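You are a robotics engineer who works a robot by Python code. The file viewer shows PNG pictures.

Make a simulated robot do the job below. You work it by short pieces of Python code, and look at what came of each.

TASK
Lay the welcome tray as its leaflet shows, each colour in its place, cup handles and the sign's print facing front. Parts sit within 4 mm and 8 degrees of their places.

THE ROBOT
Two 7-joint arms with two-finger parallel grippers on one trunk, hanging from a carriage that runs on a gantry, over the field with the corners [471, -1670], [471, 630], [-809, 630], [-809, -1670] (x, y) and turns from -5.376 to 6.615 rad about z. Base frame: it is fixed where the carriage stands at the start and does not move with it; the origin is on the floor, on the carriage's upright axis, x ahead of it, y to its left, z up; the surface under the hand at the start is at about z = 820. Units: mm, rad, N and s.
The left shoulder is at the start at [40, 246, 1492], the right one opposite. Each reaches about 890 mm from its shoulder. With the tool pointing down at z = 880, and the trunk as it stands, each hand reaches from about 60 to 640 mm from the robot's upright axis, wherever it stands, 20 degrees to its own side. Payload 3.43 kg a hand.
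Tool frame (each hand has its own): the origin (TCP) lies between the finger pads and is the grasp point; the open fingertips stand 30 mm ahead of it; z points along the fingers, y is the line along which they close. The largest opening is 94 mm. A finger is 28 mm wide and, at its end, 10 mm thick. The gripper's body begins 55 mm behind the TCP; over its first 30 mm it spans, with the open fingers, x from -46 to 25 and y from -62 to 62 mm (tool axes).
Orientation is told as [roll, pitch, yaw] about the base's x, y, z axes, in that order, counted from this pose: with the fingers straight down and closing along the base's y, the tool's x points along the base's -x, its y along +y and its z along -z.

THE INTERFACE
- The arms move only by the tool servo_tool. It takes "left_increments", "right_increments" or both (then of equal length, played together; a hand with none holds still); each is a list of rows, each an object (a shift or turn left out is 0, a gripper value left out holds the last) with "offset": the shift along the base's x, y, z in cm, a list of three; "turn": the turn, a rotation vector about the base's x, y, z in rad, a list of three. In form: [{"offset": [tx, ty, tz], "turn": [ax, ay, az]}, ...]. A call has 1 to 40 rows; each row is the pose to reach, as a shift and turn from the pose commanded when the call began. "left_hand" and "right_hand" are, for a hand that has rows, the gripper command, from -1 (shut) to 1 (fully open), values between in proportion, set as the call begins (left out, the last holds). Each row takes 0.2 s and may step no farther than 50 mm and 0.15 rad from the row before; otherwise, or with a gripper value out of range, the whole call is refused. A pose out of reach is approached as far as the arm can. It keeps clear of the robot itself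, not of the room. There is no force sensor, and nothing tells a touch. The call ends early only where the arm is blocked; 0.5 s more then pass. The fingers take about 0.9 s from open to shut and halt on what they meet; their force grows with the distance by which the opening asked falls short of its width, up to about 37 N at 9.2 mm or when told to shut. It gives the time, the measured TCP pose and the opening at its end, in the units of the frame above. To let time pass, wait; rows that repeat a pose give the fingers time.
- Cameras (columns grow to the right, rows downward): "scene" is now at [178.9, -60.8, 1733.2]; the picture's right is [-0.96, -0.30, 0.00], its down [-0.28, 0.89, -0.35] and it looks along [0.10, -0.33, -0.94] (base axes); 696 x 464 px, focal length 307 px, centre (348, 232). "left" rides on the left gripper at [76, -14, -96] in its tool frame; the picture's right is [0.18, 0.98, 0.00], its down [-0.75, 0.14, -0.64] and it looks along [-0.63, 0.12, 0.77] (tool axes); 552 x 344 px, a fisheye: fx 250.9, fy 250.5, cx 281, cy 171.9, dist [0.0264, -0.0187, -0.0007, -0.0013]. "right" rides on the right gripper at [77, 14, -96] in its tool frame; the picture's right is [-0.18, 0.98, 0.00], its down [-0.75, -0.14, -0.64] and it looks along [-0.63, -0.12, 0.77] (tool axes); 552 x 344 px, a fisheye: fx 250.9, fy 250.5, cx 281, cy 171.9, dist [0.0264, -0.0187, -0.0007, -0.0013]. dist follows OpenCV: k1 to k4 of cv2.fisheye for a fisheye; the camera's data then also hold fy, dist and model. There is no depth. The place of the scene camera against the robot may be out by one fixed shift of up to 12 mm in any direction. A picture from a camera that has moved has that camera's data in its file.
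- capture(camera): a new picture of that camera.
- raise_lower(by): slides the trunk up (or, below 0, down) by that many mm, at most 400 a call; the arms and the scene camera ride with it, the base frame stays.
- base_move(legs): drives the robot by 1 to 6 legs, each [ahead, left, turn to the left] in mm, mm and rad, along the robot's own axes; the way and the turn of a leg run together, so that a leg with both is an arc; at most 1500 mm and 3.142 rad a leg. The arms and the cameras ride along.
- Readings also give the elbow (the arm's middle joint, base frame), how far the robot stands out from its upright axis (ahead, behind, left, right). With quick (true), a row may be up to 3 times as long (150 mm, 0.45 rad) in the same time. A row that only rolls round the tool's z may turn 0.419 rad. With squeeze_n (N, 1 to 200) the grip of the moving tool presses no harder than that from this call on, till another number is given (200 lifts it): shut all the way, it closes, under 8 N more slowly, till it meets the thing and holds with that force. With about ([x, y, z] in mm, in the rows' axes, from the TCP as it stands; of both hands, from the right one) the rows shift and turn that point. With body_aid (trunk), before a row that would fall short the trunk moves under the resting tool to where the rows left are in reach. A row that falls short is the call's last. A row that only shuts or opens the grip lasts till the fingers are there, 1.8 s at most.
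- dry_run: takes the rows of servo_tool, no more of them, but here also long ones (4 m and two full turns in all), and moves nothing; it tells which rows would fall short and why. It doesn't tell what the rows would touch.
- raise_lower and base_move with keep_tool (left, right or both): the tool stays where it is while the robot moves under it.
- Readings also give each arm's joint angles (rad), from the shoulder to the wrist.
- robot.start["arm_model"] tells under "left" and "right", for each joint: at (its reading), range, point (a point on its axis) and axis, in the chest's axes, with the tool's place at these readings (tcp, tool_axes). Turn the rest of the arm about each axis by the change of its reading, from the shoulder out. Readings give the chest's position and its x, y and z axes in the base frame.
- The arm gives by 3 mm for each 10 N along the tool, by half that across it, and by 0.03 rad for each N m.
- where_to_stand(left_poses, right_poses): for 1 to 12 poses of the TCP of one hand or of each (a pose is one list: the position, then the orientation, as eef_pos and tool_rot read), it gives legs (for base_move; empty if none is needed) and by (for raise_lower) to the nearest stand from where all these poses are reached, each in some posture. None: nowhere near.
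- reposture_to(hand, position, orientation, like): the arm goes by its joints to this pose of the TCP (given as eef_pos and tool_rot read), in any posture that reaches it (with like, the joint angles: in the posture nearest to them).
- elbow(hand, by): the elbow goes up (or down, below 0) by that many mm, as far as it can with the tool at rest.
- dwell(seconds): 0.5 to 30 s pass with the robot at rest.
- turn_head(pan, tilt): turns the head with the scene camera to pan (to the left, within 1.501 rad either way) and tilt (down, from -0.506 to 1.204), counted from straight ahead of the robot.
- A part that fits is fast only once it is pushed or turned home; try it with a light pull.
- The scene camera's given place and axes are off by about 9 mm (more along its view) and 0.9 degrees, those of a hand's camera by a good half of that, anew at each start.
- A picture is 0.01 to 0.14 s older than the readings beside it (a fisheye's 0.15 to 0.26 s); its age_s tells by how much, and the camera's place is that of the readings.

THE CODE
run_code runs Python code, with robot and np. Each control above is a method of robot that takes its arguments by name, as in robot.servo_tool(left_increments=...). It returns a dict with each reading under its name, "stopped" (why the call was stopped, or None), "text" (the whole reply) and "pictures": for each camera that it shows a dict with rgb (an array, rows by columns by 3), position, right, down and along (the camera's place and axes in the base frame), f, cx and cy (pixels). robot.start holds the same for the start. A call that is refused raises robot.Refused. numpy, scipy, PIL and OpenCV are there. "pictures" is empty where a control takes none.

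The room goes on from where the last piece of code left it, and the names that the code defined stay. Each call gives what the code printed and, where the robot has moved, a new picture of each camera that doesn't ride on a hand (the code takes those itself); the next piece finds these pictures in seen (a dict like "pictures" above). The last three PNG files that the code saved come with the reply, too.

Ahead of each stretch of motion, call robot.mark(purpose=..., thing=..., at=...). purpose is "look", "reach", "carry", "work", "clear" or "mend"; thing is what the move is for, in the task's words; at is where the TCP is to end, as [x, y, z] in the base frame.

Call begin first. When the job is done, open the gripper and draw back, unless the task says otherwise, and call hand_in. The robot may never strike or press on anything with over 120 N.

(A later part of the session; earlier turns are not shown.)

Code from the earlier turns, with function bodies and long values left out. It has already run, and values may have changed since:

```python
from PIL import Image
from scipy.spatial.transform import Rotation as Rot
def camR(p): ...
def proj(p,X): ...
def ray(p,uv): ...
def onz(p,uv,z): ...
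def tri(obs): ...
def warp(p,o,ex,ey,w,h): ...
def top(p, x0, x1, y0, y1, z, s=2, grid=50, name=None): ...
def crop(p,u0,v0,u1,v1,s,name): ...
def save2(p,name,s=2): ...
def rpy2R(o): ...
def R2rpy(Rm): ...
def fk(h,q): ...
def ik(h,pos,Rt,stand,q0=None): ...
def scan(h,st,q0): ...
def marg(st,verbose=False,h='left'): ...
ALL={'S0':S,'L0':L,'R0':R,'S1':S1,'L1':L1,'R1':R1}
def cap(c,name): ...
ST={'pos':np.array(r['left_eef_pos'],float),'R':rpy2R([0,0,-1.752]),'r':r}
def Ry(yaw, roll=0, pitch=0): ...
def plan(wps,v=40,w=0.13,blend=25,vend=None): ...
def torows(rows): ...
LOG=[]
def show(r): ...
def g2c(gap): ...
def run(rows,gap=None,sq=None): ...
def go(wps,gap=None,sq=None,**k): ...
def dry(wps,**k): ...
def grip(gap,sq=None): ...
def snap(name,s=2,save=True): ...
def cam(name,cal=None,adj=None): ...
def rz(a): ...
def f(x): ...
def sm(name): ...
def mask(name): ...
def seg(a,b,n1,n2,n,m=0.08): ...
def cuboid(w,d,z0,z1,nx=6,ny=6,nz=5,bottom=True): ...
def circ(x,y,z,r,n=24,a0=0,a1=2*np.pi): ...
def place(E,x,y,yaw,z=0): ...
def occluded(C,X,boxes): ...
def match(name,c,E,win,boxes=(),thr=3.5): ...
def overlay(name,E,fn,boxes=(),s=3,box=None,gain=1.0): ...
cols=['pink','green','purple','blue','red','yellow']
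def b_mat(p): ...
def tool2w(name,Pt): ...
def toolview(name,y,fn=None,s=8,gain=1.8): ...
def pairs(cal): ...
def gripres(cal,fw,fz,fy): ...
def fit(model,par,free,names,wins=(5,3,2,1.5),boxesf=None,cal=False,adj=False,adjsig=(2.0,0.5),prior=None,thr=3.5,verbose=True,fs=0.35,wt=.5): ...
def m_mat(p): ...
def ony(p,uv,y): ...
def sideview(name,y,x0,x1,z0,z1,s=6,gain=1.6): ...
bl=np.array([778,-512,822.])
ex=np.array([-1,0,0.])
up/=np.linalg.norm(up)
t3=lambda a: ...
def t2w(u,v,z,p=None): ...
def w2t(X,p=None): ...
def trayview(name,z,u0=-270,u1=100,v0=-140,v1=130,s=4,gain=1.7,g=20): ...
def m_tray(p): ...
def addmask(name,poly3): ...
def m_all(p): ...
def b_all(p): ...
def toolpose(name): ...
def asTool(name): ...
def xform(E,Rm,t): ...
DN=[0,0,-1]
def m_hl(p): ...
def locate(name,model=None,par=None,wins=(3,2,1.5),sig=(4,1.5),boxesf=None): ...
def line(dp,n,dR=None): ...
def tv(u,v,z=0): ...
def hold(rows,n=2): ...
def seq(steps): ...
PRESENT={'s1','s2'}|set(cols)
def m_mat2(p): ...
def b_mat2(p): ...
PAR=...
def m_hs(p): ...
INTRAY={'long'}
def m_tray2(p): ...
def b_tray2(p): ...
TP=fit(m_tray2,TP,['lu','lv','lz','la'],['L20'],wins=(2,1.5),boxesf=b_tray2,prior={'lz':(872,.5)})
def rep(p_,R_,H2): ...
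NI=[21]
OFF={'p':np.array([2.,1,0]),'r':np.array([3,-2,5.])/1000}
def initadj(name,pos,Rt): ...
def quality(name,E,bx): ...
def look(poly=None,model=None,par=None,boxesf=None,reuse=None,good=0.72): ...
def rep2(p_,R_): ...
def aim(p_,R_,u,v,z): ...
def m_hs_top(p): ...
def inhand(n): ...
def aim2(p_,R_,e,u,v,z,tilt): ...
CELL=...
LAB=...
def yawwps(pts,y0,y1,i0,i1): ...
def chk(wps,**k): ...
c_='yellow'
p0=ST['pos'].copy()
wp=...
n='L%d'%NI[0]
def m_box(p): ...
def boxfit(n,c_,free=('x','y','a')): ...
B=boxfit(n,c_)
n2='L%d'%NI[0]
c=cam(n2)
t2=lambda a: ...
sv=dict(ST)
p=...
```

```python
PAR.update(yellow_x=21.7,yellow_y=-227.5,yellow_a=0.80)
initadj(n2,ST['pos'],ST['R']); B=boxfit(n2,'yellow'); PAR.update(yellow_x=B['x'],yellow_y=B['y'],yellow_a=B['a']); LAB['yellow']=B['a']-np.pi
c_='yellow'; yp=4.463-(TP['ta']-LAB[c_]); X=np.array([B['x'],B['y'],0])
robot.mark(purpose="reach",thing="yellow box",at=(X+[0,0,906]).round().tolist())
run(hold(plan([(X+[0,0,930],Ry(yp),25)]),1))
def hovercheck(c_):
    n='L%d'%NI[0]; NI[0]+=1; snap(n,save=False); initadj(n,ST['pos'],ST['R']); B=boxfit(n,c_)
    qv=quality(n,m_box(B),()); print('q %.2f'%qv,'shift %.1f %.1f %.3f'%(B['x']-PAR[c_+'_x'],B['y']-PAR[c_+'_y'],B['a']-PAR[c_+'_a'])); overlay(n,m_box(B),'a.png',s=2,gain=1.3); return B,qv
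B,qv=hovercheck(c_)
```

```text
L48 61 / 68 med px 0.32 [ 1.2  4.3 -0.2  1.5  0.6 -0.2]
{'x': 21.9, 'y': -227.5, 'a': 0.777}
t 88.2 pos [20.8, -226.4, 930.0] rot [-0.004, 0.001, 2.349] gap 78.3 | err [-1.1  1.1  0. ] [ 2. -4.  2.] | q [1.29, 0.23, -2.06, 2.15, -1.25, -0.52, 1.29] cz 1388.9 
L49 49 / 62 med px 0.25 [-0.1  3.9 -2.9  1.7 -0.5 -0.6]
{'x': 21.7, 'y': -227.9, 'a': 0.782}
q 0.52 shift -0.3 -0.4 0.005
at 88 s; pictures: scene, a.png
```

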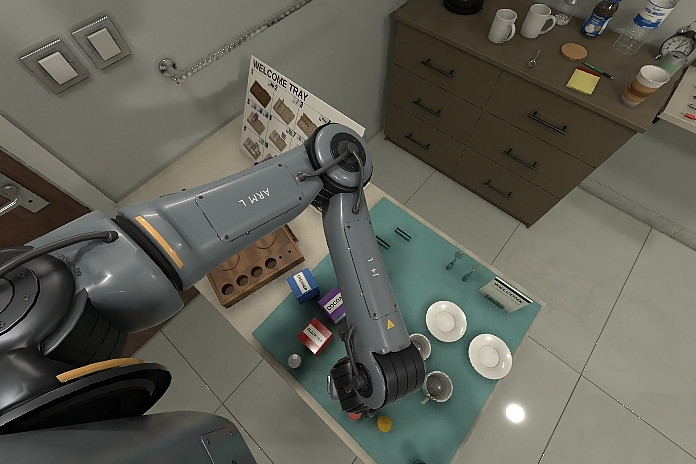

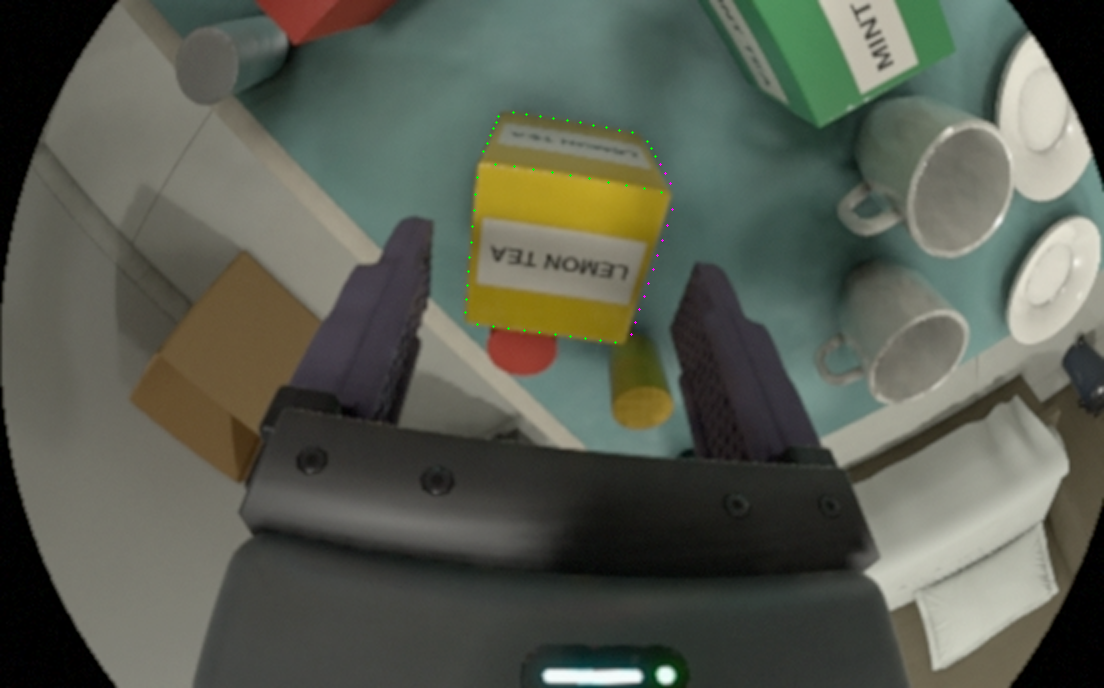

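```python
def m_hb(p):
    a=29.0; E=[seg([a,-a,0],[a,a,0],DN,DN,14),seg([a,-a,65],[a,a,65],DN,DN,14)]
    for sg in(-1,1):
        E.append(seg([a,sg*a,0],[a,sg*a,65],DN,DN,8,.15)); E.append(seg([a,sg*a,0],[17,sg*a,0],DN,DN,4,.15))
    E.append(seg([-a,-20,0],[-a,20,0],DN,DN,8))
    return xform(np.vstack(E),Rot.from_euler('xyz',[0,p['pa'],p['ya']]).as_matrix(),[p['x'],p['y'],p['z']])
HB0=dict(x=0,y=0,z=16,pa=0,ya=0)
HELDB=[(690,150),(1000,180),(1120,380),(1290,690),(420,620),(520,380),(640,300)]
def pickbox(c_,B,yp):
    go([([B['x'],B['y'],906.5],Ry(yp),14)])
    grip(0,sq=20); n='L%d'%NI[0]; NI[0]+=1; snap(n,save=False)
    print('gap',ST['r']['left_finger_gap']); assert 53<ST['r']['left_finger_gap']<61
    PRESENT.discard(c_)
def carrybox(c_,yp,yt,mid):
    robot.mark(purpose="carry",thing=c_+" box",at=t2w(*CELL[c_],908).round().tolist())
    p0=ST['pos'].copy(); tgt=t2w(*CELL[c_],0)-OT*[1,1,0]; d=np.array(mid[0])-p0[:2]; d/=np.linalg.norm(d)
    zh=ZH[c_]
    pts=[(p0+[0,0,55],22),(np.r_[p0[:2]+d*25,993],35)]+[(np.r_[m,995],44) for m in mid]+[(tgt+[-8,0,993],44),(tgt+[0,0,zh],22)]
    wp=yawwps(pts,yp,yt,2,len(pts)-2); assert chk(wp,w=.145)
    run(hold(plan(wp,w=.145),1)); OFF['p']=OT.copy(); OFF['r']=np.zeros(3)
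    return measurebox(c_)
def measurebox(c_):
    n,p_,R_=look(HELDB,good=.6); nt=asTool(n); Hb=fit(m_hb,HB0,['x','y','ya','pa','z'],[nt],wins=(4,2,1.5),prior={'z':(16,.7)})
    Rb=R_@Rot.from_euler('xyz',[0,Hb['pa'],Hb['ya']]).as_matrix(); ctr=p_+R_@[Hb['x'],Hb['y'],Hb['z']]+Rb@[0,0,32.5]
    e=w2t(ctr); da=(R2rpy(Rb)[2]-TP['ta']+np.pi/4)%(np.pi/2)-np.pi/4
    print('box centre in tray',e,'want',CELL[c_],'angle %.3f'%da)
    overlay(n,np.vstack([m_tray2(TP)]),'a.png',b_tray2(TP),s=2,gain=1.4); overlay(nt,m_hb(Hb),'b.png',s=3,box=(170,30,400,230),gain=1.4)
    return e,da
OT=np.array([1.5,0.5,0]); ZH={k:962 for k in cols}
pickbox(c_,B,yp); e,da=carrybox(c_,yp,4.463,[(300,-330)])
```

```text
t 89.3 pos [20.9, -228.4, 907.4] rot [-0.004, 0.001, 2.349] gap 78.3 | err [-0.8 -0.5  0.9] [ 2. -4.  2.] | q [1.25, 0.23, -2.08, 2.08, -1.2, -0.55, 1.22] cz 1388.9 
t 90.9 pos [21.0, -228.4, 907.4] rot [-0.004, 0.001, 2.349] gap 56.3 | err [-0.7 -0.5  0.9] [ 2. -4.  2.] | q [1.25, 0.23, -2.08, 2.08, -1.2, -0.55, 1.22] cz 1388.9 
gap 56.3
t 95.7 pos [661.7, -253.9, 962.3] rot [0.004, -0.004, -1.82] gap 56.3 | err [0.1 0.7 0.3] [-5. -3.  0.] | q [1.67, 2.03, -2.13, 1.56, -1.09, -0.04, 1.03] cz 1389.8 
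L51 q 0.75 tool [ 663.4 -250.7  963.2] rp [ 1.5 -2.8] yaw -1.8142 | -cmd [1.8 3.9 1.2] [-3.1 -0.8  6. ]
L51t 54 / 60 med px 0.22 
{'x': 1.3, 'y': -1.5, 'ya': 0.002, 'pa': 0.001, 'z': 15.3}
box centre in tray [ 38.4  80.4 915.3] want (40.4, 75.8) angle 0.004
at 96 s; pictures: scene, a.png, b.png
```

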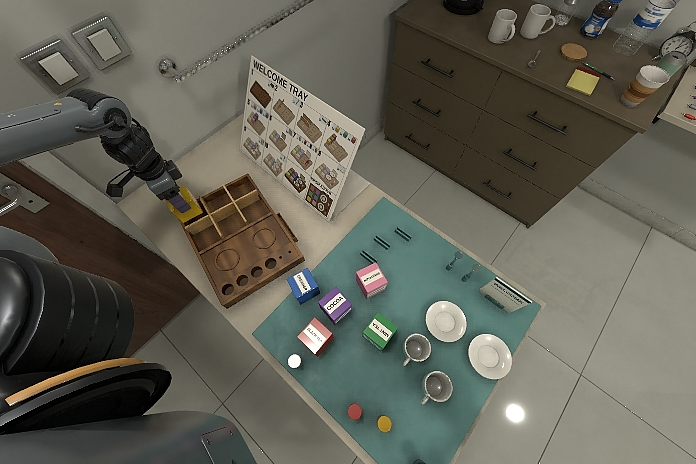

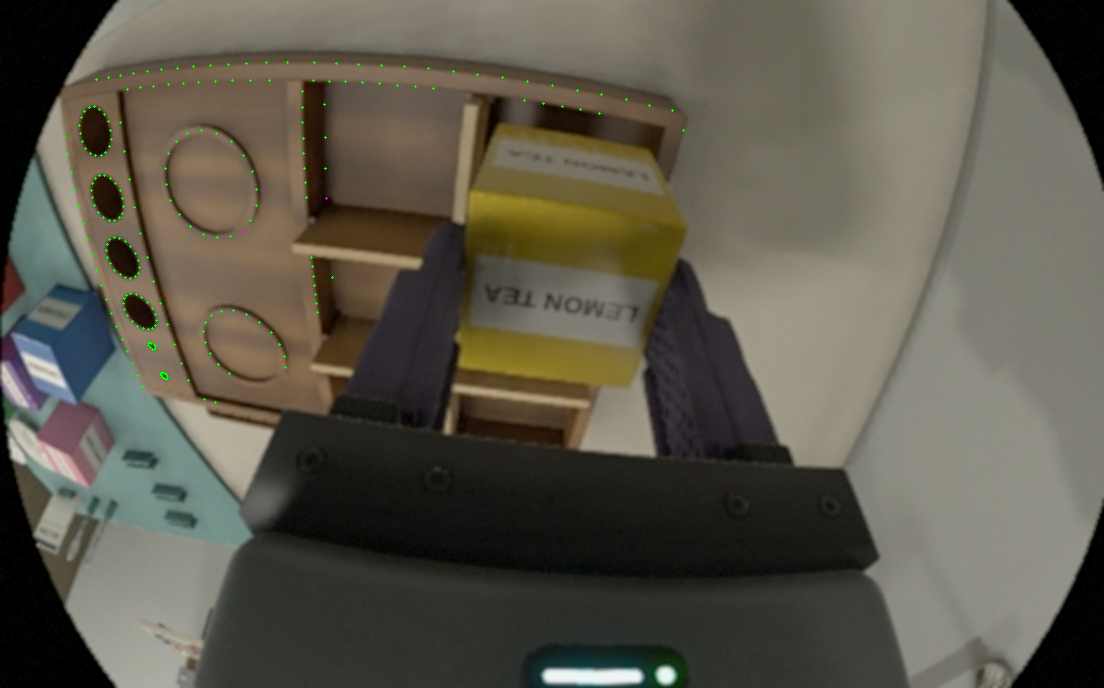

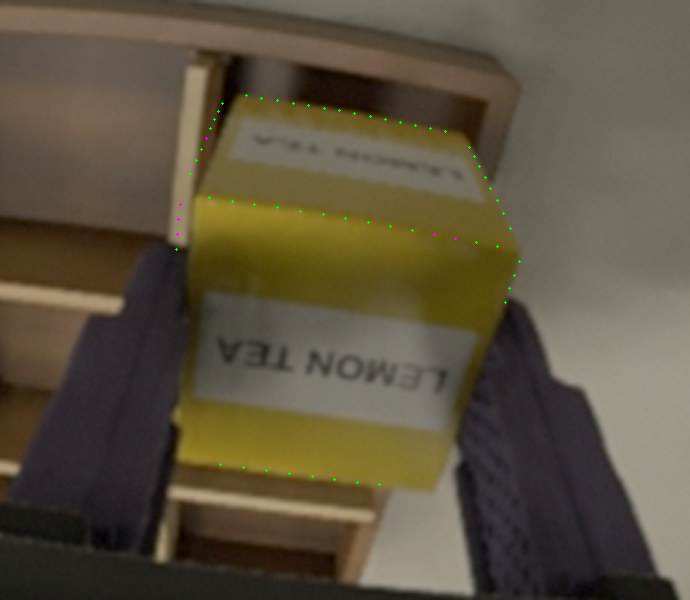

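```python
def m_hb(p):
    a=p['a_']; E=[seg([a,-a,0],[a,a,0],DN,DN,14),seg([a,-a,65],[a,a,65],DN,DN,14)]
    for sg in(-1,1):
        E.append(seg([a,sg*a,0],[a,sg*a,65],DN,DN,8,.15)); E.append(seg([a,sg*a,0],[17,sg*a,0],DN,DN,4,.15))
    E.append(seg([-a,-20,0],[-a,20,0],DN,DN,8))
    return xform(np.vstack(E),Rot.from_euler('xyz',[0,p['pa'],p['ya']]).as_matrix(),[p['x'],p['y'],p['z']])
HB0['a_']=28.6
def measurebox(c_,reuse=None):
    n,p_,R_=look(HELDB,good=.6,reuse=reuse); nt=asTool(n); Hb=fit(m_hb,HB0,['x','pa','z'],[nt],wins=(4,2,1.5),prior={'z':(16,.7)})
    Rb=R_@Rot.from_euler('xyz',[0,Hb['pa'],Hb['ya']]).as_matrix(); ctr=p_+R_@[Hb['x'],Hb['y'],Hb['z']]+Rb@[0,0,32.5]
    e=w2t(ctr); da=(R2rpy(Rb)[2]-TP['ta']+np.pi/4)%(np.pi/2)-np.pi/4
    print('box centre in tray',e,'want',CELL[c_],'angle %.3f'%da)
    overlay(n,np.vstack([m_tray2(TP)]),'a.png',b_tray2(TP),s=2,gain=1.4)
    return e,da
def setbox(c_,e,da):
    du,dv=CELL[c_][0]-e[0],CELL[c_][1]-e[1]; assert abs(du)<8 and abs(dv)<8 and abs(da)<.08
    p0=ST['pos'].copy(); R1=rz(-da)@ST['R']; p1=p0+tv(du,dv,-5); dz=858.8-e[2]
    run(hold(plan([(p1,R1,8),(np.r_[p1[:2],p0[2]+dz+7],R1,20),(np.r_[p1[:2],p0[2]+dz],R1,7)]),1))
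    return measurebox(c_)
e,da=measurebox(c_,reuse='L51'); e,da=setbox(c_,e,da)
```

```text
L51 q 0.75 tool [ 663.4 -250.7  963.2] rp [ 1.5 -2.8] yaw -1.8142 | -cmd [1.8 3.9 1.2] [-3.1 -0.8  6. ]
L51t 44 / 60 med px 0.31 
{'x': 0.6, 'pa': -0.056, 'z': 16.5}
box centre in tray [ 40.   77.8 914.3] want (40.4, 75.8) angle 0.005
t 97.4 pos [661.1, -255.0, 909.5] rot [0.0, 0.001, -1.82] gap 56.3 | err [-0.4  1.7  3. ] [ 1. -0.  6.] | q [1.74, 1.94, -2.38, 1.46, -0.92, 0.0, 1.05] cz 1387.0 
L52 q 0.69 tool [ 663.4 -252.   909.3] rp [-3.2  1.6] yaw -1.8133 | -cmd [1.9 4.6 2.8] [ 2.4  2.7 12.4]
L52t 59 / 60 med px 0.34 
{'x': 1.2, 'pa': -0.026, 'z': 15.8}
box centre in tray [ 40.1  78.4 861. ] want (40.4, 75.8) angle 0.007
at 97 s; pictures: scene, a.png
```

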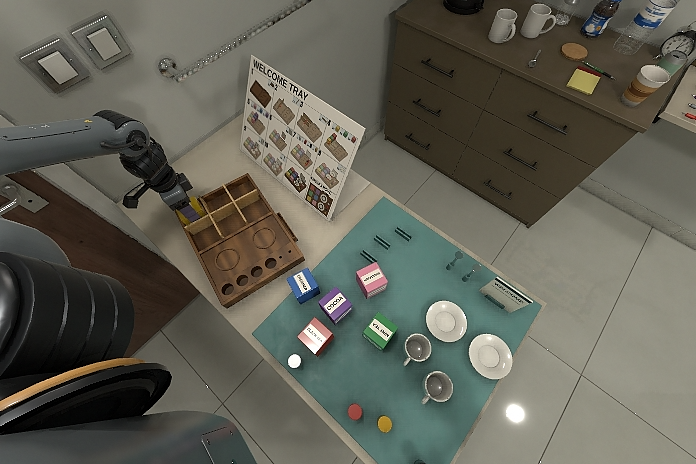

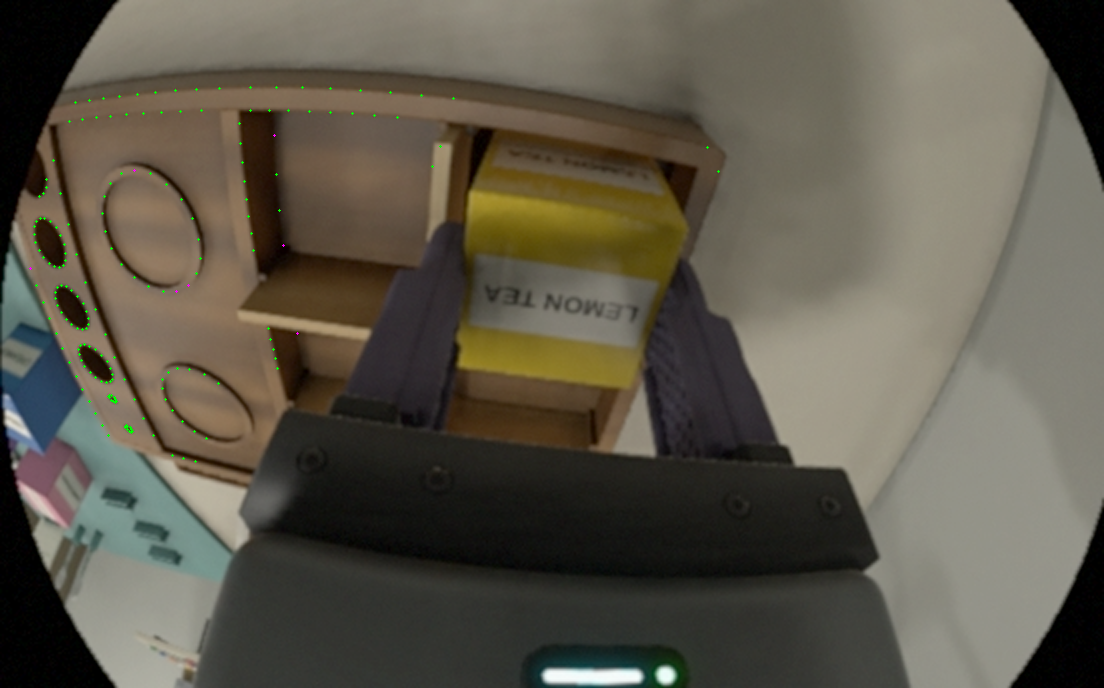

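```python
def m_hbt(p):
    a=p['d']/2; w=p['w']/2; E=[seg([a,-w,0],[a,w,0],DN,DN,20),seg([-a,-20,0],[-a,20,0],DN,DN,16),seg([a,w,0],[17,w,0],DN,DN,5,.15),seg([a,-w,0],[17,-w,0],DN,DN,5,.15)]
    return xform(np.vstack(E),np.eye(3),[p['x'],0,p['z']])
HT0=dict(x=0.5,z=16.5,d=58,w=57.5)
for k in['L50','L51','L52']: Hb=fit(m_hbt,HT0,['x','d','w'],[asTool(k)],wins=(4,2,1.5))
overlay('L52t',m_hbt(Hb),'b.png',s=5,box=(200,50,370,220),gain=1.4)
Image.fromarray(trayview('L52',892,-10,90,25,125,s=8,g=10)).save('a.png')
```

```text
L50t 46 / 46 med px 0.20 
{'x': 0.4, 'd': 59.5, 'w': 56.5}
L51t 38 / 46 med px 0.12 
{'x': 0.2, 'd': 59.3, 'w': 58.3}
L52t 44 / 46 med px 0.13 
{'x': 0.2, 'd': 59.3, 'w': 56.7}
at 97 s; pictures: b.png, a.png
```

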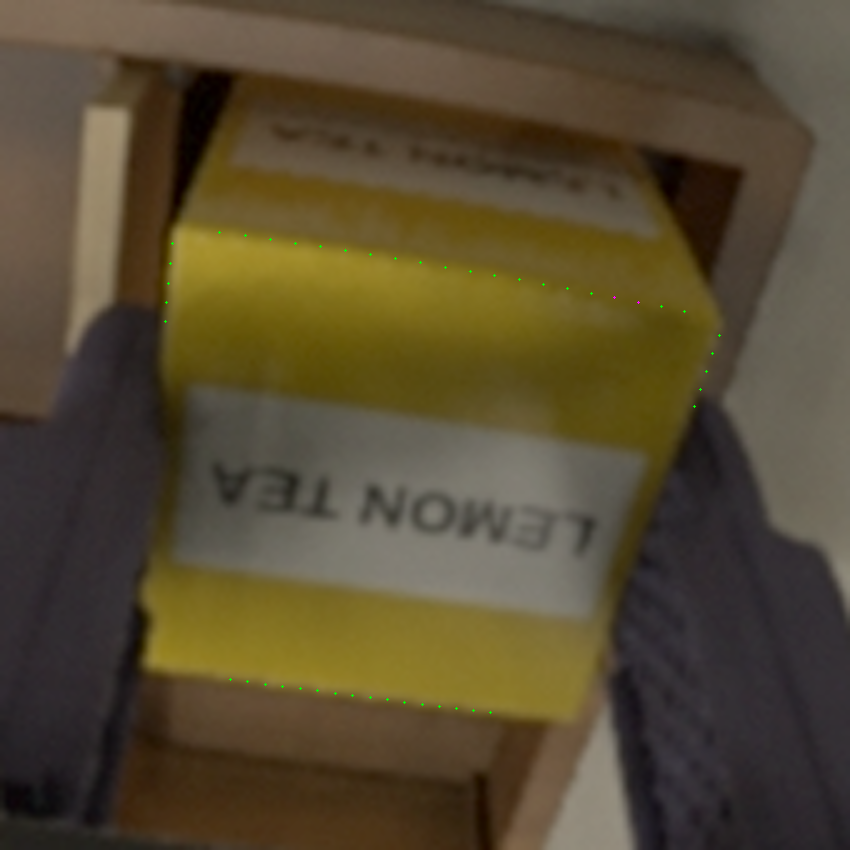

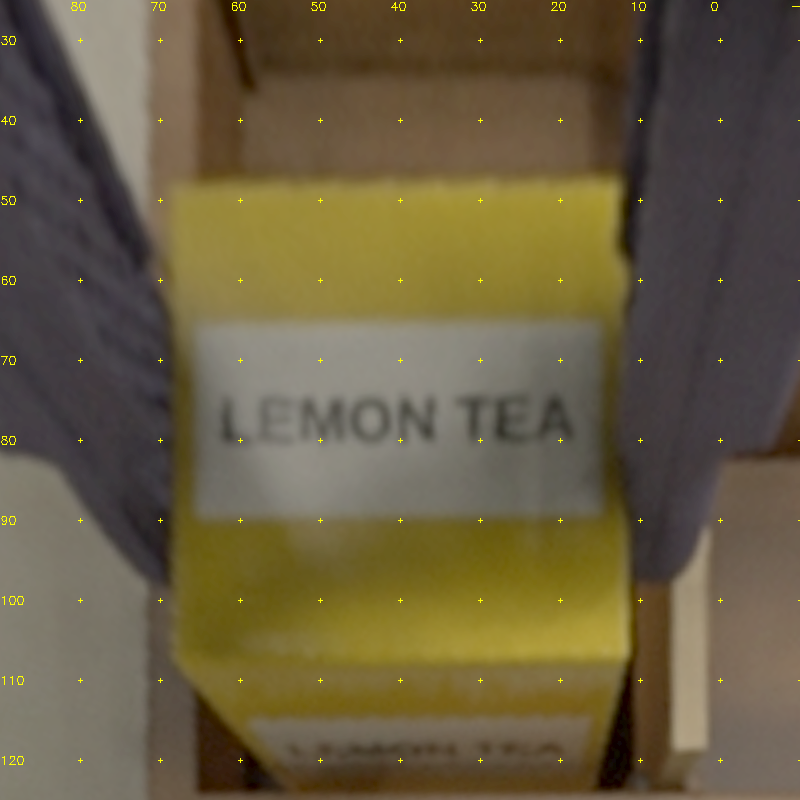

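```python
def panel(k,corners,s=3):
    c=cam(k); Pn=np.array([0,up[2],-up[1]]); X=[]
    for uv in corners:
        d=ray(c,uv); X.append(c['position']+d*((bl-c['position'])@Pn)/(d@Pn))
    return np.array(X)
ims=[]
for k in ['L30','R0','L8','L2']:
    im=warp(cam(k),bl+ex*295+up*100,ex/6,-up/6,6*120,6*105); ims.append(np.clip(255*(im/255.)**(1/1.5),0,255).astype(np.uint8))
Image.fromarray(np.vstack([np.hstack(ims[:2]),np.hstack(ims[2:])])).save('a.png')
```

```text
at 97 s; pictures: a.png
```

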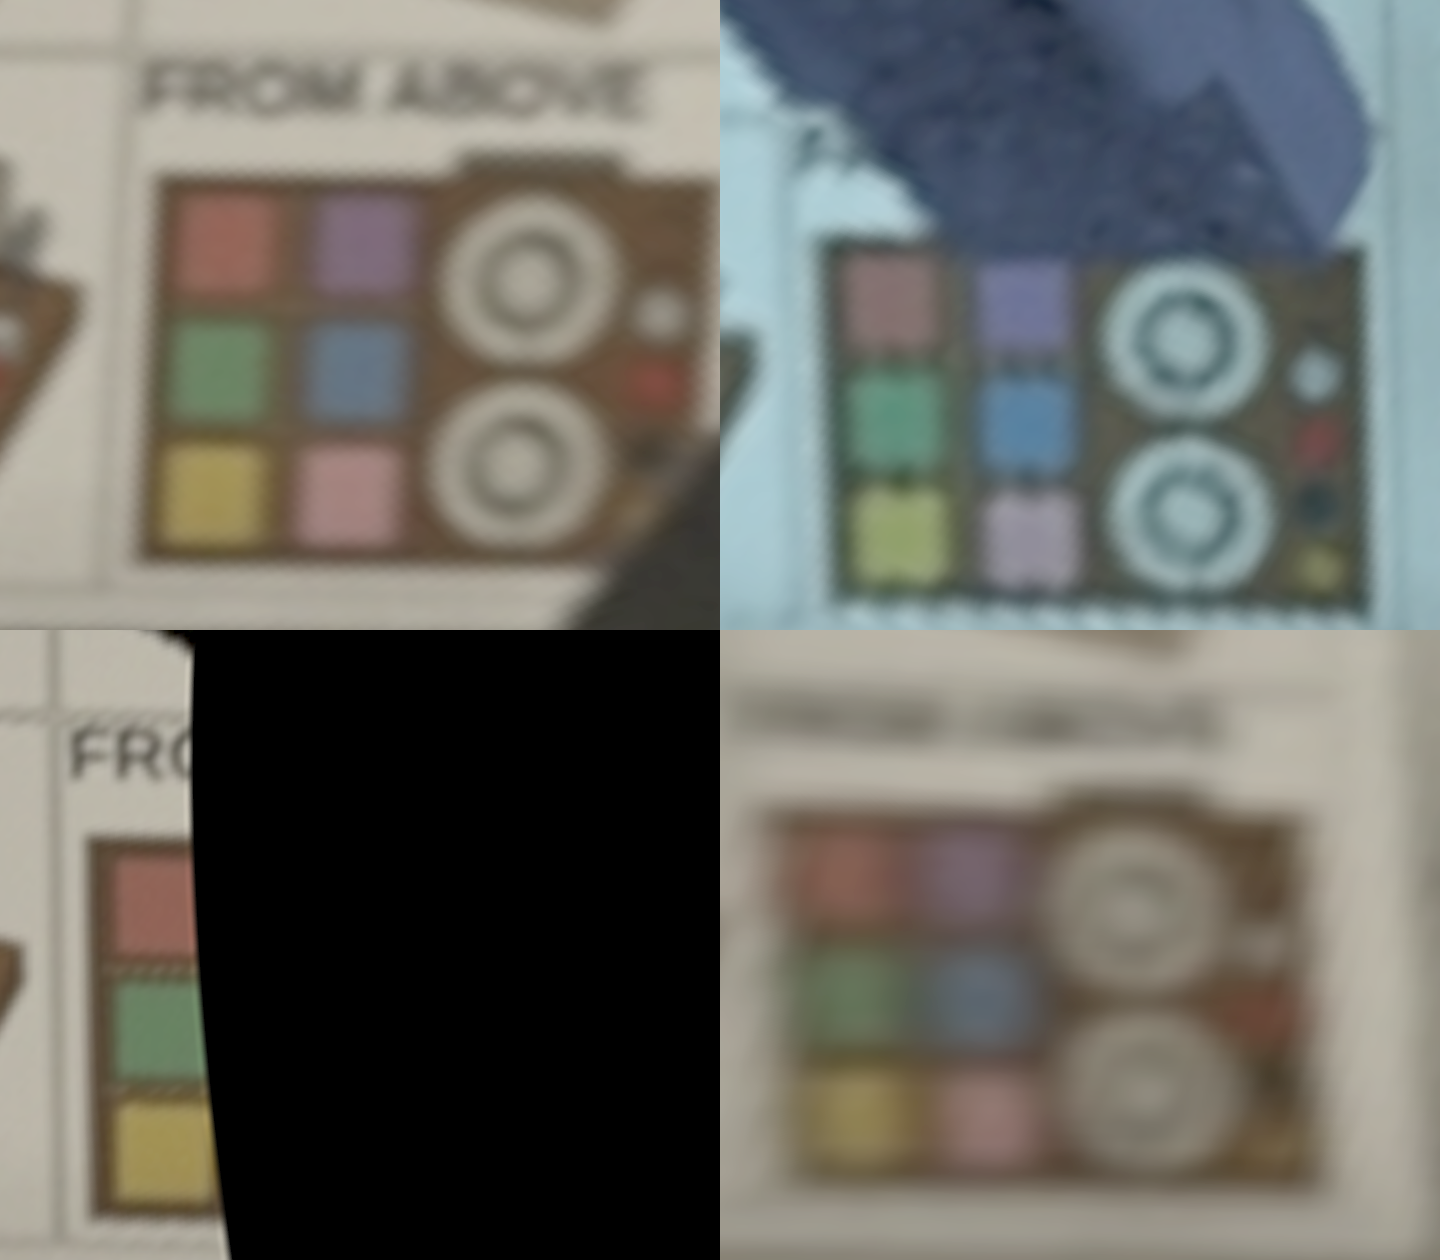

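```python
def measurebox(c_,reuse=None):
    n,p_,R_=look(HELDB,good=.6,reuse=reuse); nt=asTool(n); Hb=fit(m_hbt,HT0,['x','z'],[nt],wins=(4,2,1.5),prior={'z':(16.5,.7)})
    ctr=p_+R_@[Hb['x'],0,Hb['z']+32.5]
    e=w2t(ctr); da=(R2rpy(R_)[2]-TP['ta']+np.pi/4)%(np.pi/2)-np.pi/4
    print('box centre in tray',e,'want',CELL[c_],'angle %.3f'%da)
    overlay(n,np.vstack([m_tray2(TP)]),'a.png',b_tray2(TP),s=2,gain=1.4)
    return e,da
HT0.update(d=59.4,w=56.7)
def boxfit(n,c_,free=('x','y','a')):
    w,d=(59.5,56.8) if c_ in('pink','purple') else (56.8,59.5)
    B=dict(bw=w,bd=d,z0=825.8,bh=890.6,x=PAR[c_+'_x'],y=PAR[c_+'_y'],a=PAR[c_+'_a'])
    return fit(m_box,B,list(free),[n],wins=(5,3,2,1.5))
run(seq([([0,0,2.6],1),(tv(0.4,-2.3,0),2)]))
e,da=measurebox('yellow') if False else (None,None)
def releasebox(c_):
    robot.mark(purpose="clear",thing=c_+" box",at=(ST['pos']+[0,0,45]).round().tolist())
    grip(66); INTRAY.add(c_)
def reachbox(c_,y0,yt,mid):
    yp=yt-(TP['ta']-LAB[c_]); X=np.array([PAR[c_+'_x'],PAR[c_+'_y'],0]); print('pick yaw',yp)
    robot.mark(purpose="reach",thing=c_+" box",at=(X+[0,0,906]).round().tolist())
    p0=ST['pos'].copy(); d=np.array(mid[-1])-X[:2]; d/=np.linalg.norm(d)
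    pts=[(p0+[0,0,36],20)]+[(np.r_[m,962],44) for m in mid]+[(X+np.r_[d*22,952],44),(X+[0,0,932],25)]
    wp=yawwps(pts,y0,yp,1,len(pts)-2); assert chk(wp,w=.145)
    rows=plan(wp,w=.145)
    run(hold(rows,1),gap=None); B,qv=hovercheck(c_); return B,yp
releasebox('yellow')
c_='green'; B,yp=reachbox(c_,4.463,4.463,[(560,-285),(300,-345)])
```

```text
t 98.2 pos [660.1, -258.2, 909.6] rot [0.003, -0.004, -1.823] gap 56.3 | err [-1.2  0.8  0.5] [-5. -2.  3.] | q [1.74, 1.94, -2.37, 1.47, -0.92, -0.0, 1.06] cz 1386.9 
t 98.9 pos [660.2, -258.0, 909.6] rot [0.003, -0.004, -1.823] gap 65.9 | err [-1.1  1.   0.5] [-5. -2.  3.] | q [1.74, 1.94, -2.38, 1.47, -0.92, -0.0, 1.06] cz 1386.9 
pick yaw 1.6095295794715647
t 104.2 pos [48.3, -349.5, 932.0] rot [-0.004, 0.003, 1.611] gap 65.9 | err [-1.2 -0.1  0. ] [-3. -4.  1.] | q [1.43, 0.43, -2.06, 1.98, -1.1, -0.33, 0.15] cz 1387.4 
L53 56 / 62 med px 0.25 [ 0.3  4.5  1.6  1.2  0.2 -1.3]
{'x': 49.5, 'y': -347.8, 'a': 0.028}
q 0.63 shift -0.1 1.6 -0.011
at 104 s; pictures: scene, a.png
```

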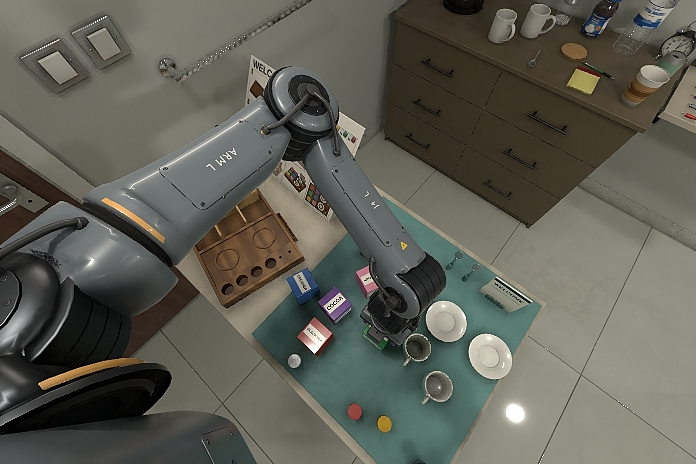

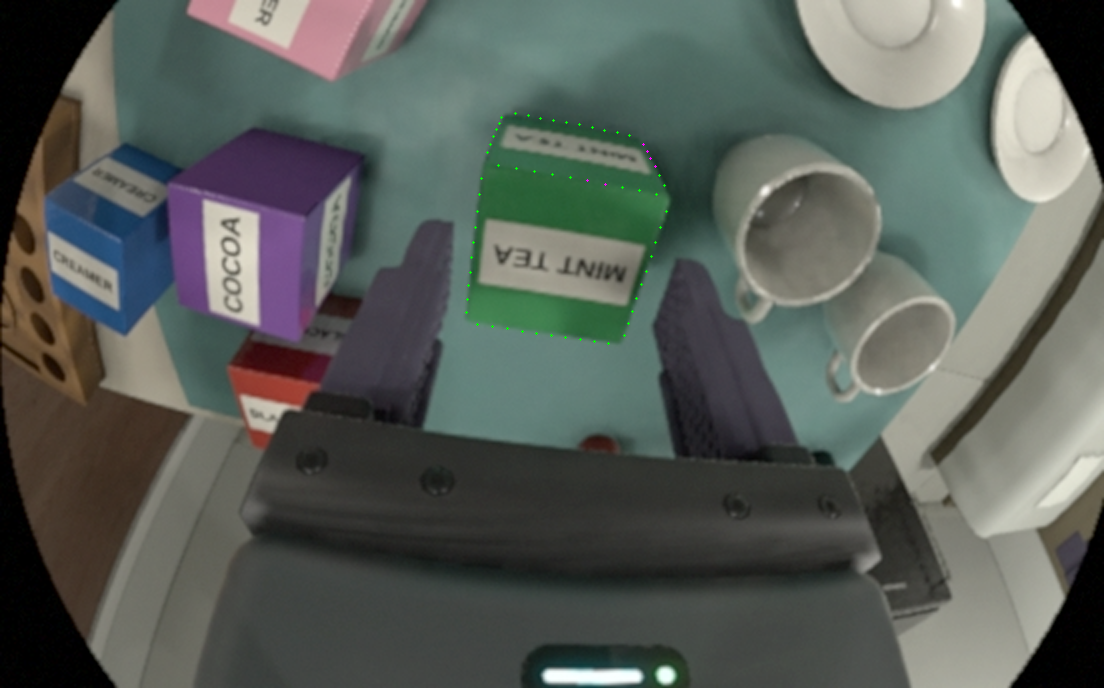

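```python
def setbox(c_,e,da):
    du,dv=CELL[c_][0]-e[0],CELL[c_][1]-e[1]; assert abs(du)<8 and abs(dv)<8 and abs(da)<.08
    p0=ST['pos'].copy(); R1=rz(-da)@ST['R']; p1=p0+tv(du,dv,-5); dz=859.6-e[2]
    run(hold(plan([(p1,R1,8),(np.r_[p1[:2],p0[2]+dz+7],R1,20),(np.r_[p1[:2],p0[2]+dz],R1,7)]),1))
    return measurebox(c_)
OT=np.array([1.9,4.0,0])
pickbox(c_,B,yp); e,da=carrybox(c_,yp,4.463,[(300,-360)]); e,da=setbox(c_,e,da)
```

```text
t 105.3 pos [49.2, -347.4, 905.7] rot [-0.005, 0.002, 1.612] gap 65.9 | err [-0.3  0.4 -0.8] [-2. -5.  2.] | q [1.38, 0.42, -2.09, 1.92, -1.06, -0.36, 0.1] cz 1387.4 
t 106.5 pos [49.0, -347.8, 906.0] rot [-0.005, 0.002, 1.612] gap 56.1 | err [-0.5  0.  -0.5] [-2. -5.  2.] | q [1.38, 0.42, -2.09, 1.92, -1.06, -0.36, 0.1] cz 1387.4 
gap 56.1
t 112.2 pos [641.1, -330.6, 963.5] rot [0.003, 0.006, -1.823] gap 56.1 | err [-1.4  0.8  1.5] [ 5. -4. -3.] | q [1.69, 1.82, -2.18, 1.49, -1.08, 0.01, 1.18] cz 1388.9 
L55 q 0.82 tool [ 642.9 -329.3  964. ] rp [-1.3  7.5] yaw -1.8198 | -cmd [0.3 2.  2. ] [ 7.6 -0.6  0.4]
L55t 44 / 46 med px 0.18 
{'x': -1.2, 'z': 16.7}
box centre in tray [ 39.3  -2.9 914.8] want (40.4, 0.2) angle -0.000
t 113.8 pos [644.7, -327.8, 907.7] rot [0.001, 0.006, -1.823] gap 56.1 | err [0.3 0.8 0.9] [ 6. -2. -3.] | q [1.38, 1.67, -2.18, 1.42, -0.78, 0.13, 1.29] cz 1387.9 
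L56 q 0.76 tool [ 646.1 -326.1  907.5] rp [-2.8  6.5] yaw -1.8209 | -cmd [1.7 2.6 0.7] [ 7.   1.1 -0.8]
L56t 45 / 46 med px 0.23 
{'x': -1.0, 'z': 16.4}
box centre in tray [ 41.6   1.2 858.6] want (40.4, 0.2) angle -0.001
at 114 s; pictures: scene, a.png
```

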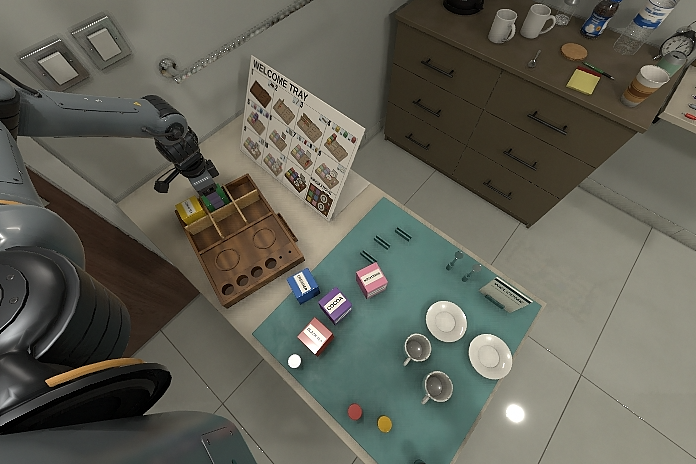

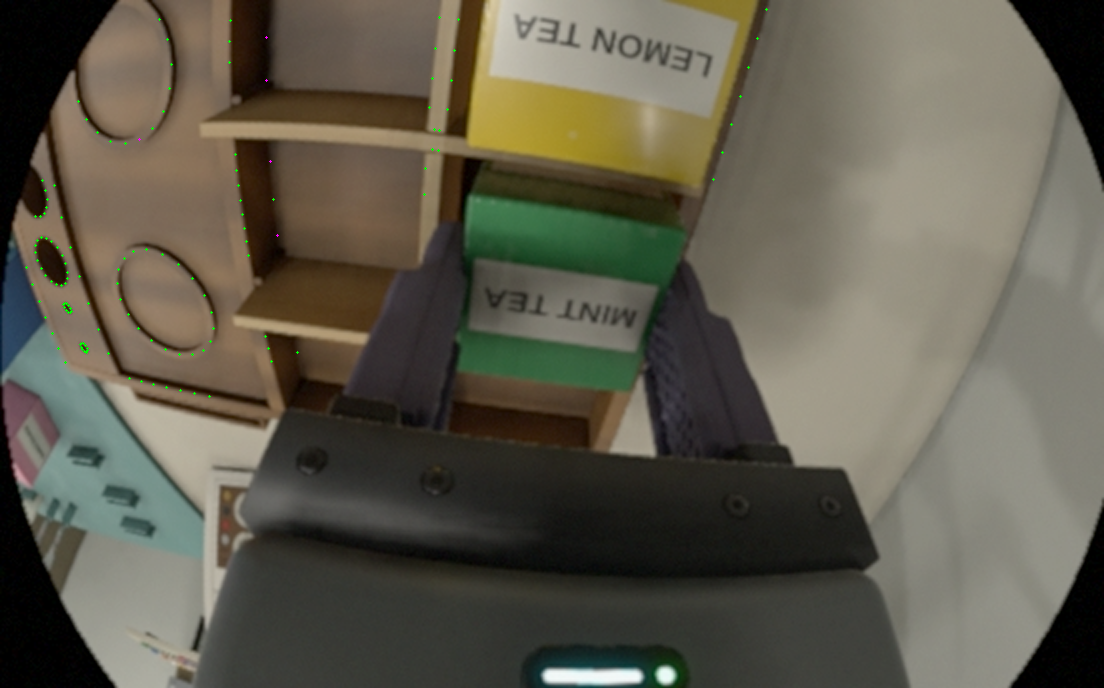

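```python
releasebox('green')
c_='red'; B,yp=reachbox(c_,4.463,1.322,[(540,-335),(300,-320)])
```

```text
t 114.7 pos [643.9, -328.1, 906.4] rot [0.001, 0.006, -1.823] gap 65.9 | err [-0.5  0.5 -0.4] [ 6. -2. -3.] | q [1.38, 1.67, -2.19, 1.41, -0.78, 0.13, 1.3] cz 1387.7 
pick yaw 1.5641961466310648
t 119.9 pos [155.4, -241.4, 933.0] rot [0.0, 0.0, 1.567] gap 65.9 | err [-0.5  0.7  1. ] [0. 0. 3.] | q [1.22, 0.78, -2.05, 2.35, -1.19, -0.68, 0.1] cz 1387.7 
L57 58 / 62 med px 0.54 [-0.3 -0.3  0.9  1.4 -0.4 -0.2]
{'x': 156.7, 'y': -238.8, 'a': -0.013}
q 0.42 shift 0.8 3.3 -0.006
at 120 s; pictures: scene, a.png
```

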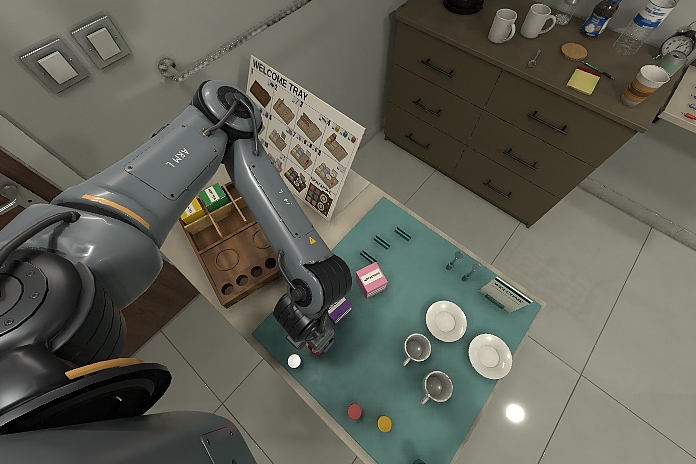

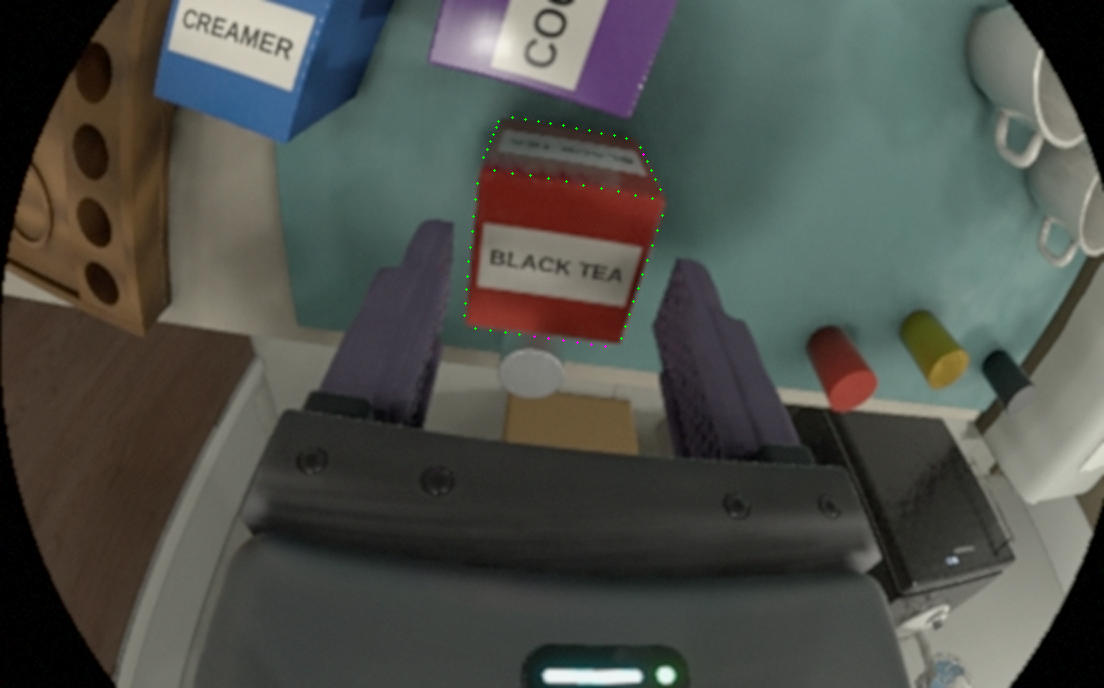

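```python
B['y']-=1.0
ok=chk([([B['x'],B['y'],906.5],None),([B['x'],B['y'],962],None),([B['x']+20,B['y']-15,993],None),([300,-360,995],Ry(1.5)),(t2w(*CELL['red'],993),Ry(1.322)),(t2w(*CELL['red'],907),None)]); print(ok)
if ok:
    OT=np.array([0.8,0.5,0])
    pickbox(c_,B,yp); e,da=carrybox(c_,yp,1.322,[(300,-360)]); e,da=setbox(c_,e,da)
```

```text
True
t 121.1 pos [154.5, -239.8, 906.1] rot [0.0, 0.0, 1.567] gap 65.9 | err [-2.2  0.  -0.4] [0. 0. 3.] | q [1.16, 0.78, -2.06, 2.28, -1.11, -0.72, 0.0] cz 1387.7 
t 122.2 pos [155.7, -239.8, 906.8] rot [0.0, 0.001, 1.567] gap 56.1 | err [-1.   0.   0.3] [-1.  0.  3.] | q [1.16, 0.78, -2.06, 2.28, -1.11, -0.72, 0.0] cz 1387.7 
gap 56.1
t 126.4 pos [623.1, -401.2, 961.7] rot [-0.003, 0.0, 1.322] gap 56.1 | err [-1.8  0.1 -0.3] [-1. -3.  0.] | q [1.35, 1.61, -1.9, 1.39, -1.02, 0.1, -1.83] cz 1386.0 
L59 q 0.73 tool [ 625.8 -399.9  962.9] rp [-3.3 -1.7] yaw 1.3270 | -cmd [0.9 1.4 0.9] [ 0.9 -3.7  5. ]
L59t 46 / 46 med px 0.17 
{'x': -0.8, 'z': 16.9}
box centre in tray [ 40.4 -73.8 913.5] want (40.4, -75.6) angle 0.005
t 127.8 pos [622.8, -401.6, 909.5] rot [0.002, 0.003, 1.314] gap 56.1 | err [-1.7  1.4  1.4] [-2.  3. -3.] | q [1.23, 1.49, -1.99, 1.28, -0.82, 0.17, -1.78] cz 1391.1 
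L60 q 0.70 tool [ 624.6 -404.1  908.5] rp [-0.4 -2. ] yaw 1.3158 | -cmd [ 0.  -1.1  0.4] [ 1.8 -0.8 -1. ]
L60t 46 / 46 med px 0.33 
{'x': -0.3, 'z': 15.5}
box centre in tray [ 40.1 -78.7 860.5] want (40.4, -75.6) angle -0.006
at 128 s; pictures: scene, a.png
```

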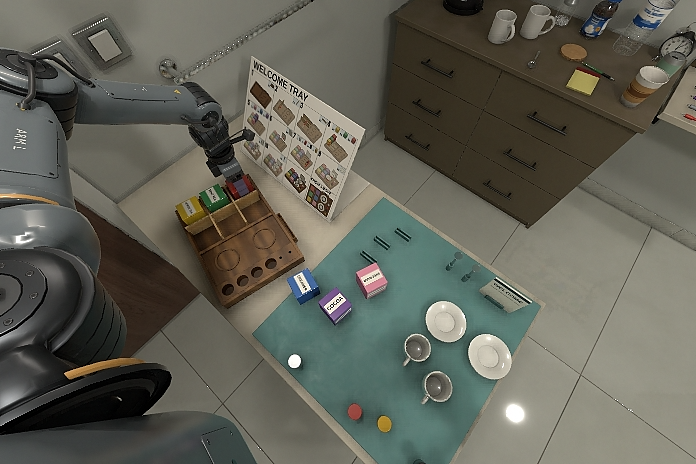

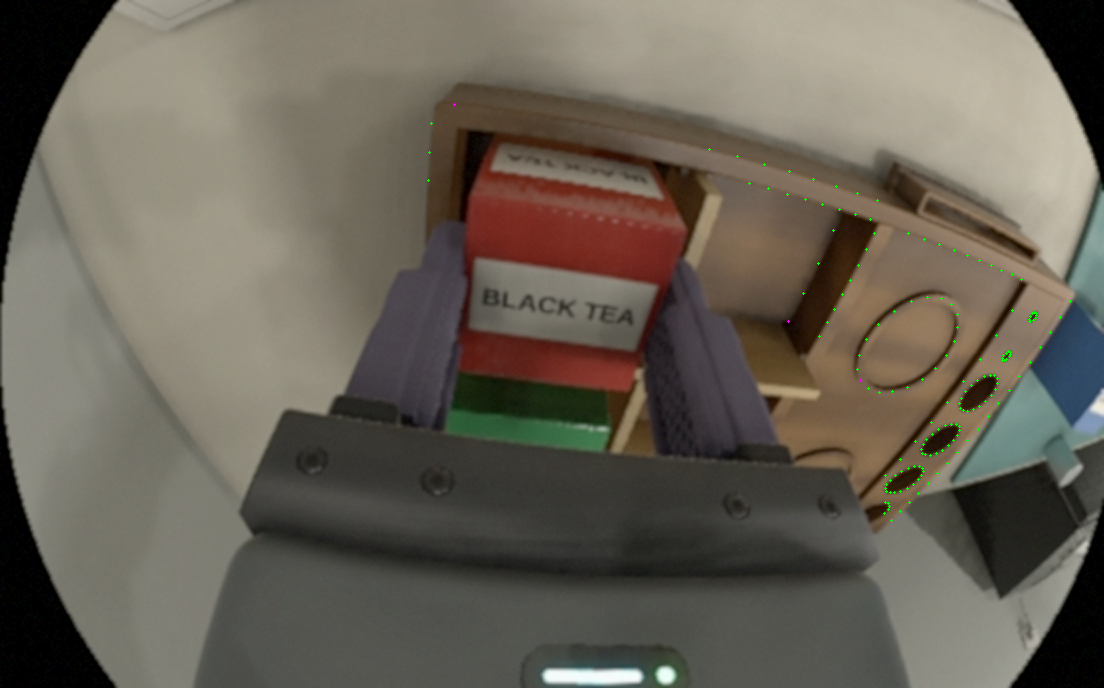

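```python
def trim(c_,e):
    du,dv=CELL[c_][0]-e[0],CELL[c_][1]-e[1]
    if np.hypot(du,dv)>1.8:
        run(hold(seq([(tv(du*.3,dv*.3,1.0),1),(tv(du*.7,dv*.7,0),1),([0,0,-0.6],1)]),2)); e,da=measurebox(c_)
    return e
e=trim('red',e+[0,.3,0])
assert np.hypot(e[0]-CELL['red'][0],e[1]-CELL['red'][1])<2
releasebox('red')
c_='pink'; B,yp=reachbox(c_,1.318,1.322,[(540,-395),(300,-415)])
```

```text
t 128.9 pos [624.7, -400.6, 908.6] rot [-0.002, 0.002, 1.315] gap 56.1 | err [-0.8 -0.1  0.1] [-2. -1. -2.] | q [1.23, 1.5, -1.99, 1.29, -0.82, 0.17, -1.78] cz 1391.1 
L61 q 0.71 tool [ 625.8 -400.7  908.5] rp [-2.5 -1.3] yaw 1.3191 | -cmd [ 0.3 -0.2  0. ] [ 0.7 -2.7  2.3]
L61t 30 / 46 med px 0.40 
{'x': 1.3, 'z': 16.9}
box centre in tray [ 40.5 -76.6 859.2] want (40.4, -75.6) angle -0.003
t 129.9 pos [624.4, -399.3, 908.2] rot [-0.002, 0.002, 1.315] gap 66.2 | err [-1.1  1.2 -0.3] [-2. -1. -2.] | q [1.23, 1.49, -1.99, 1.29, -0.82, 0.17, -1.78] cz 1391.1 
pick yaw -0.38832734394072843
t 133.8 pos [143.8, -434.9, 931.7] rot [0.007, -0.004, -0.387] gap 66.2 | err [-0.6 -0.1 -0.3] [ 5. -6.  1.] | q [1.32, 0.76, -1.87, 1.84, -1.16, -0.3, -2.3] cz 1391.6 
L62 60 / 62 med px 0.16 [-3.3  4.3  1.8  1.3 -0.9 -0.1]
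{'x': 144.9, 'y': -435.4, 'a': -0.379}
q 0.78 shift 0.5 -0.6 0.009
at 134 s; pictures: scene, a.png
```

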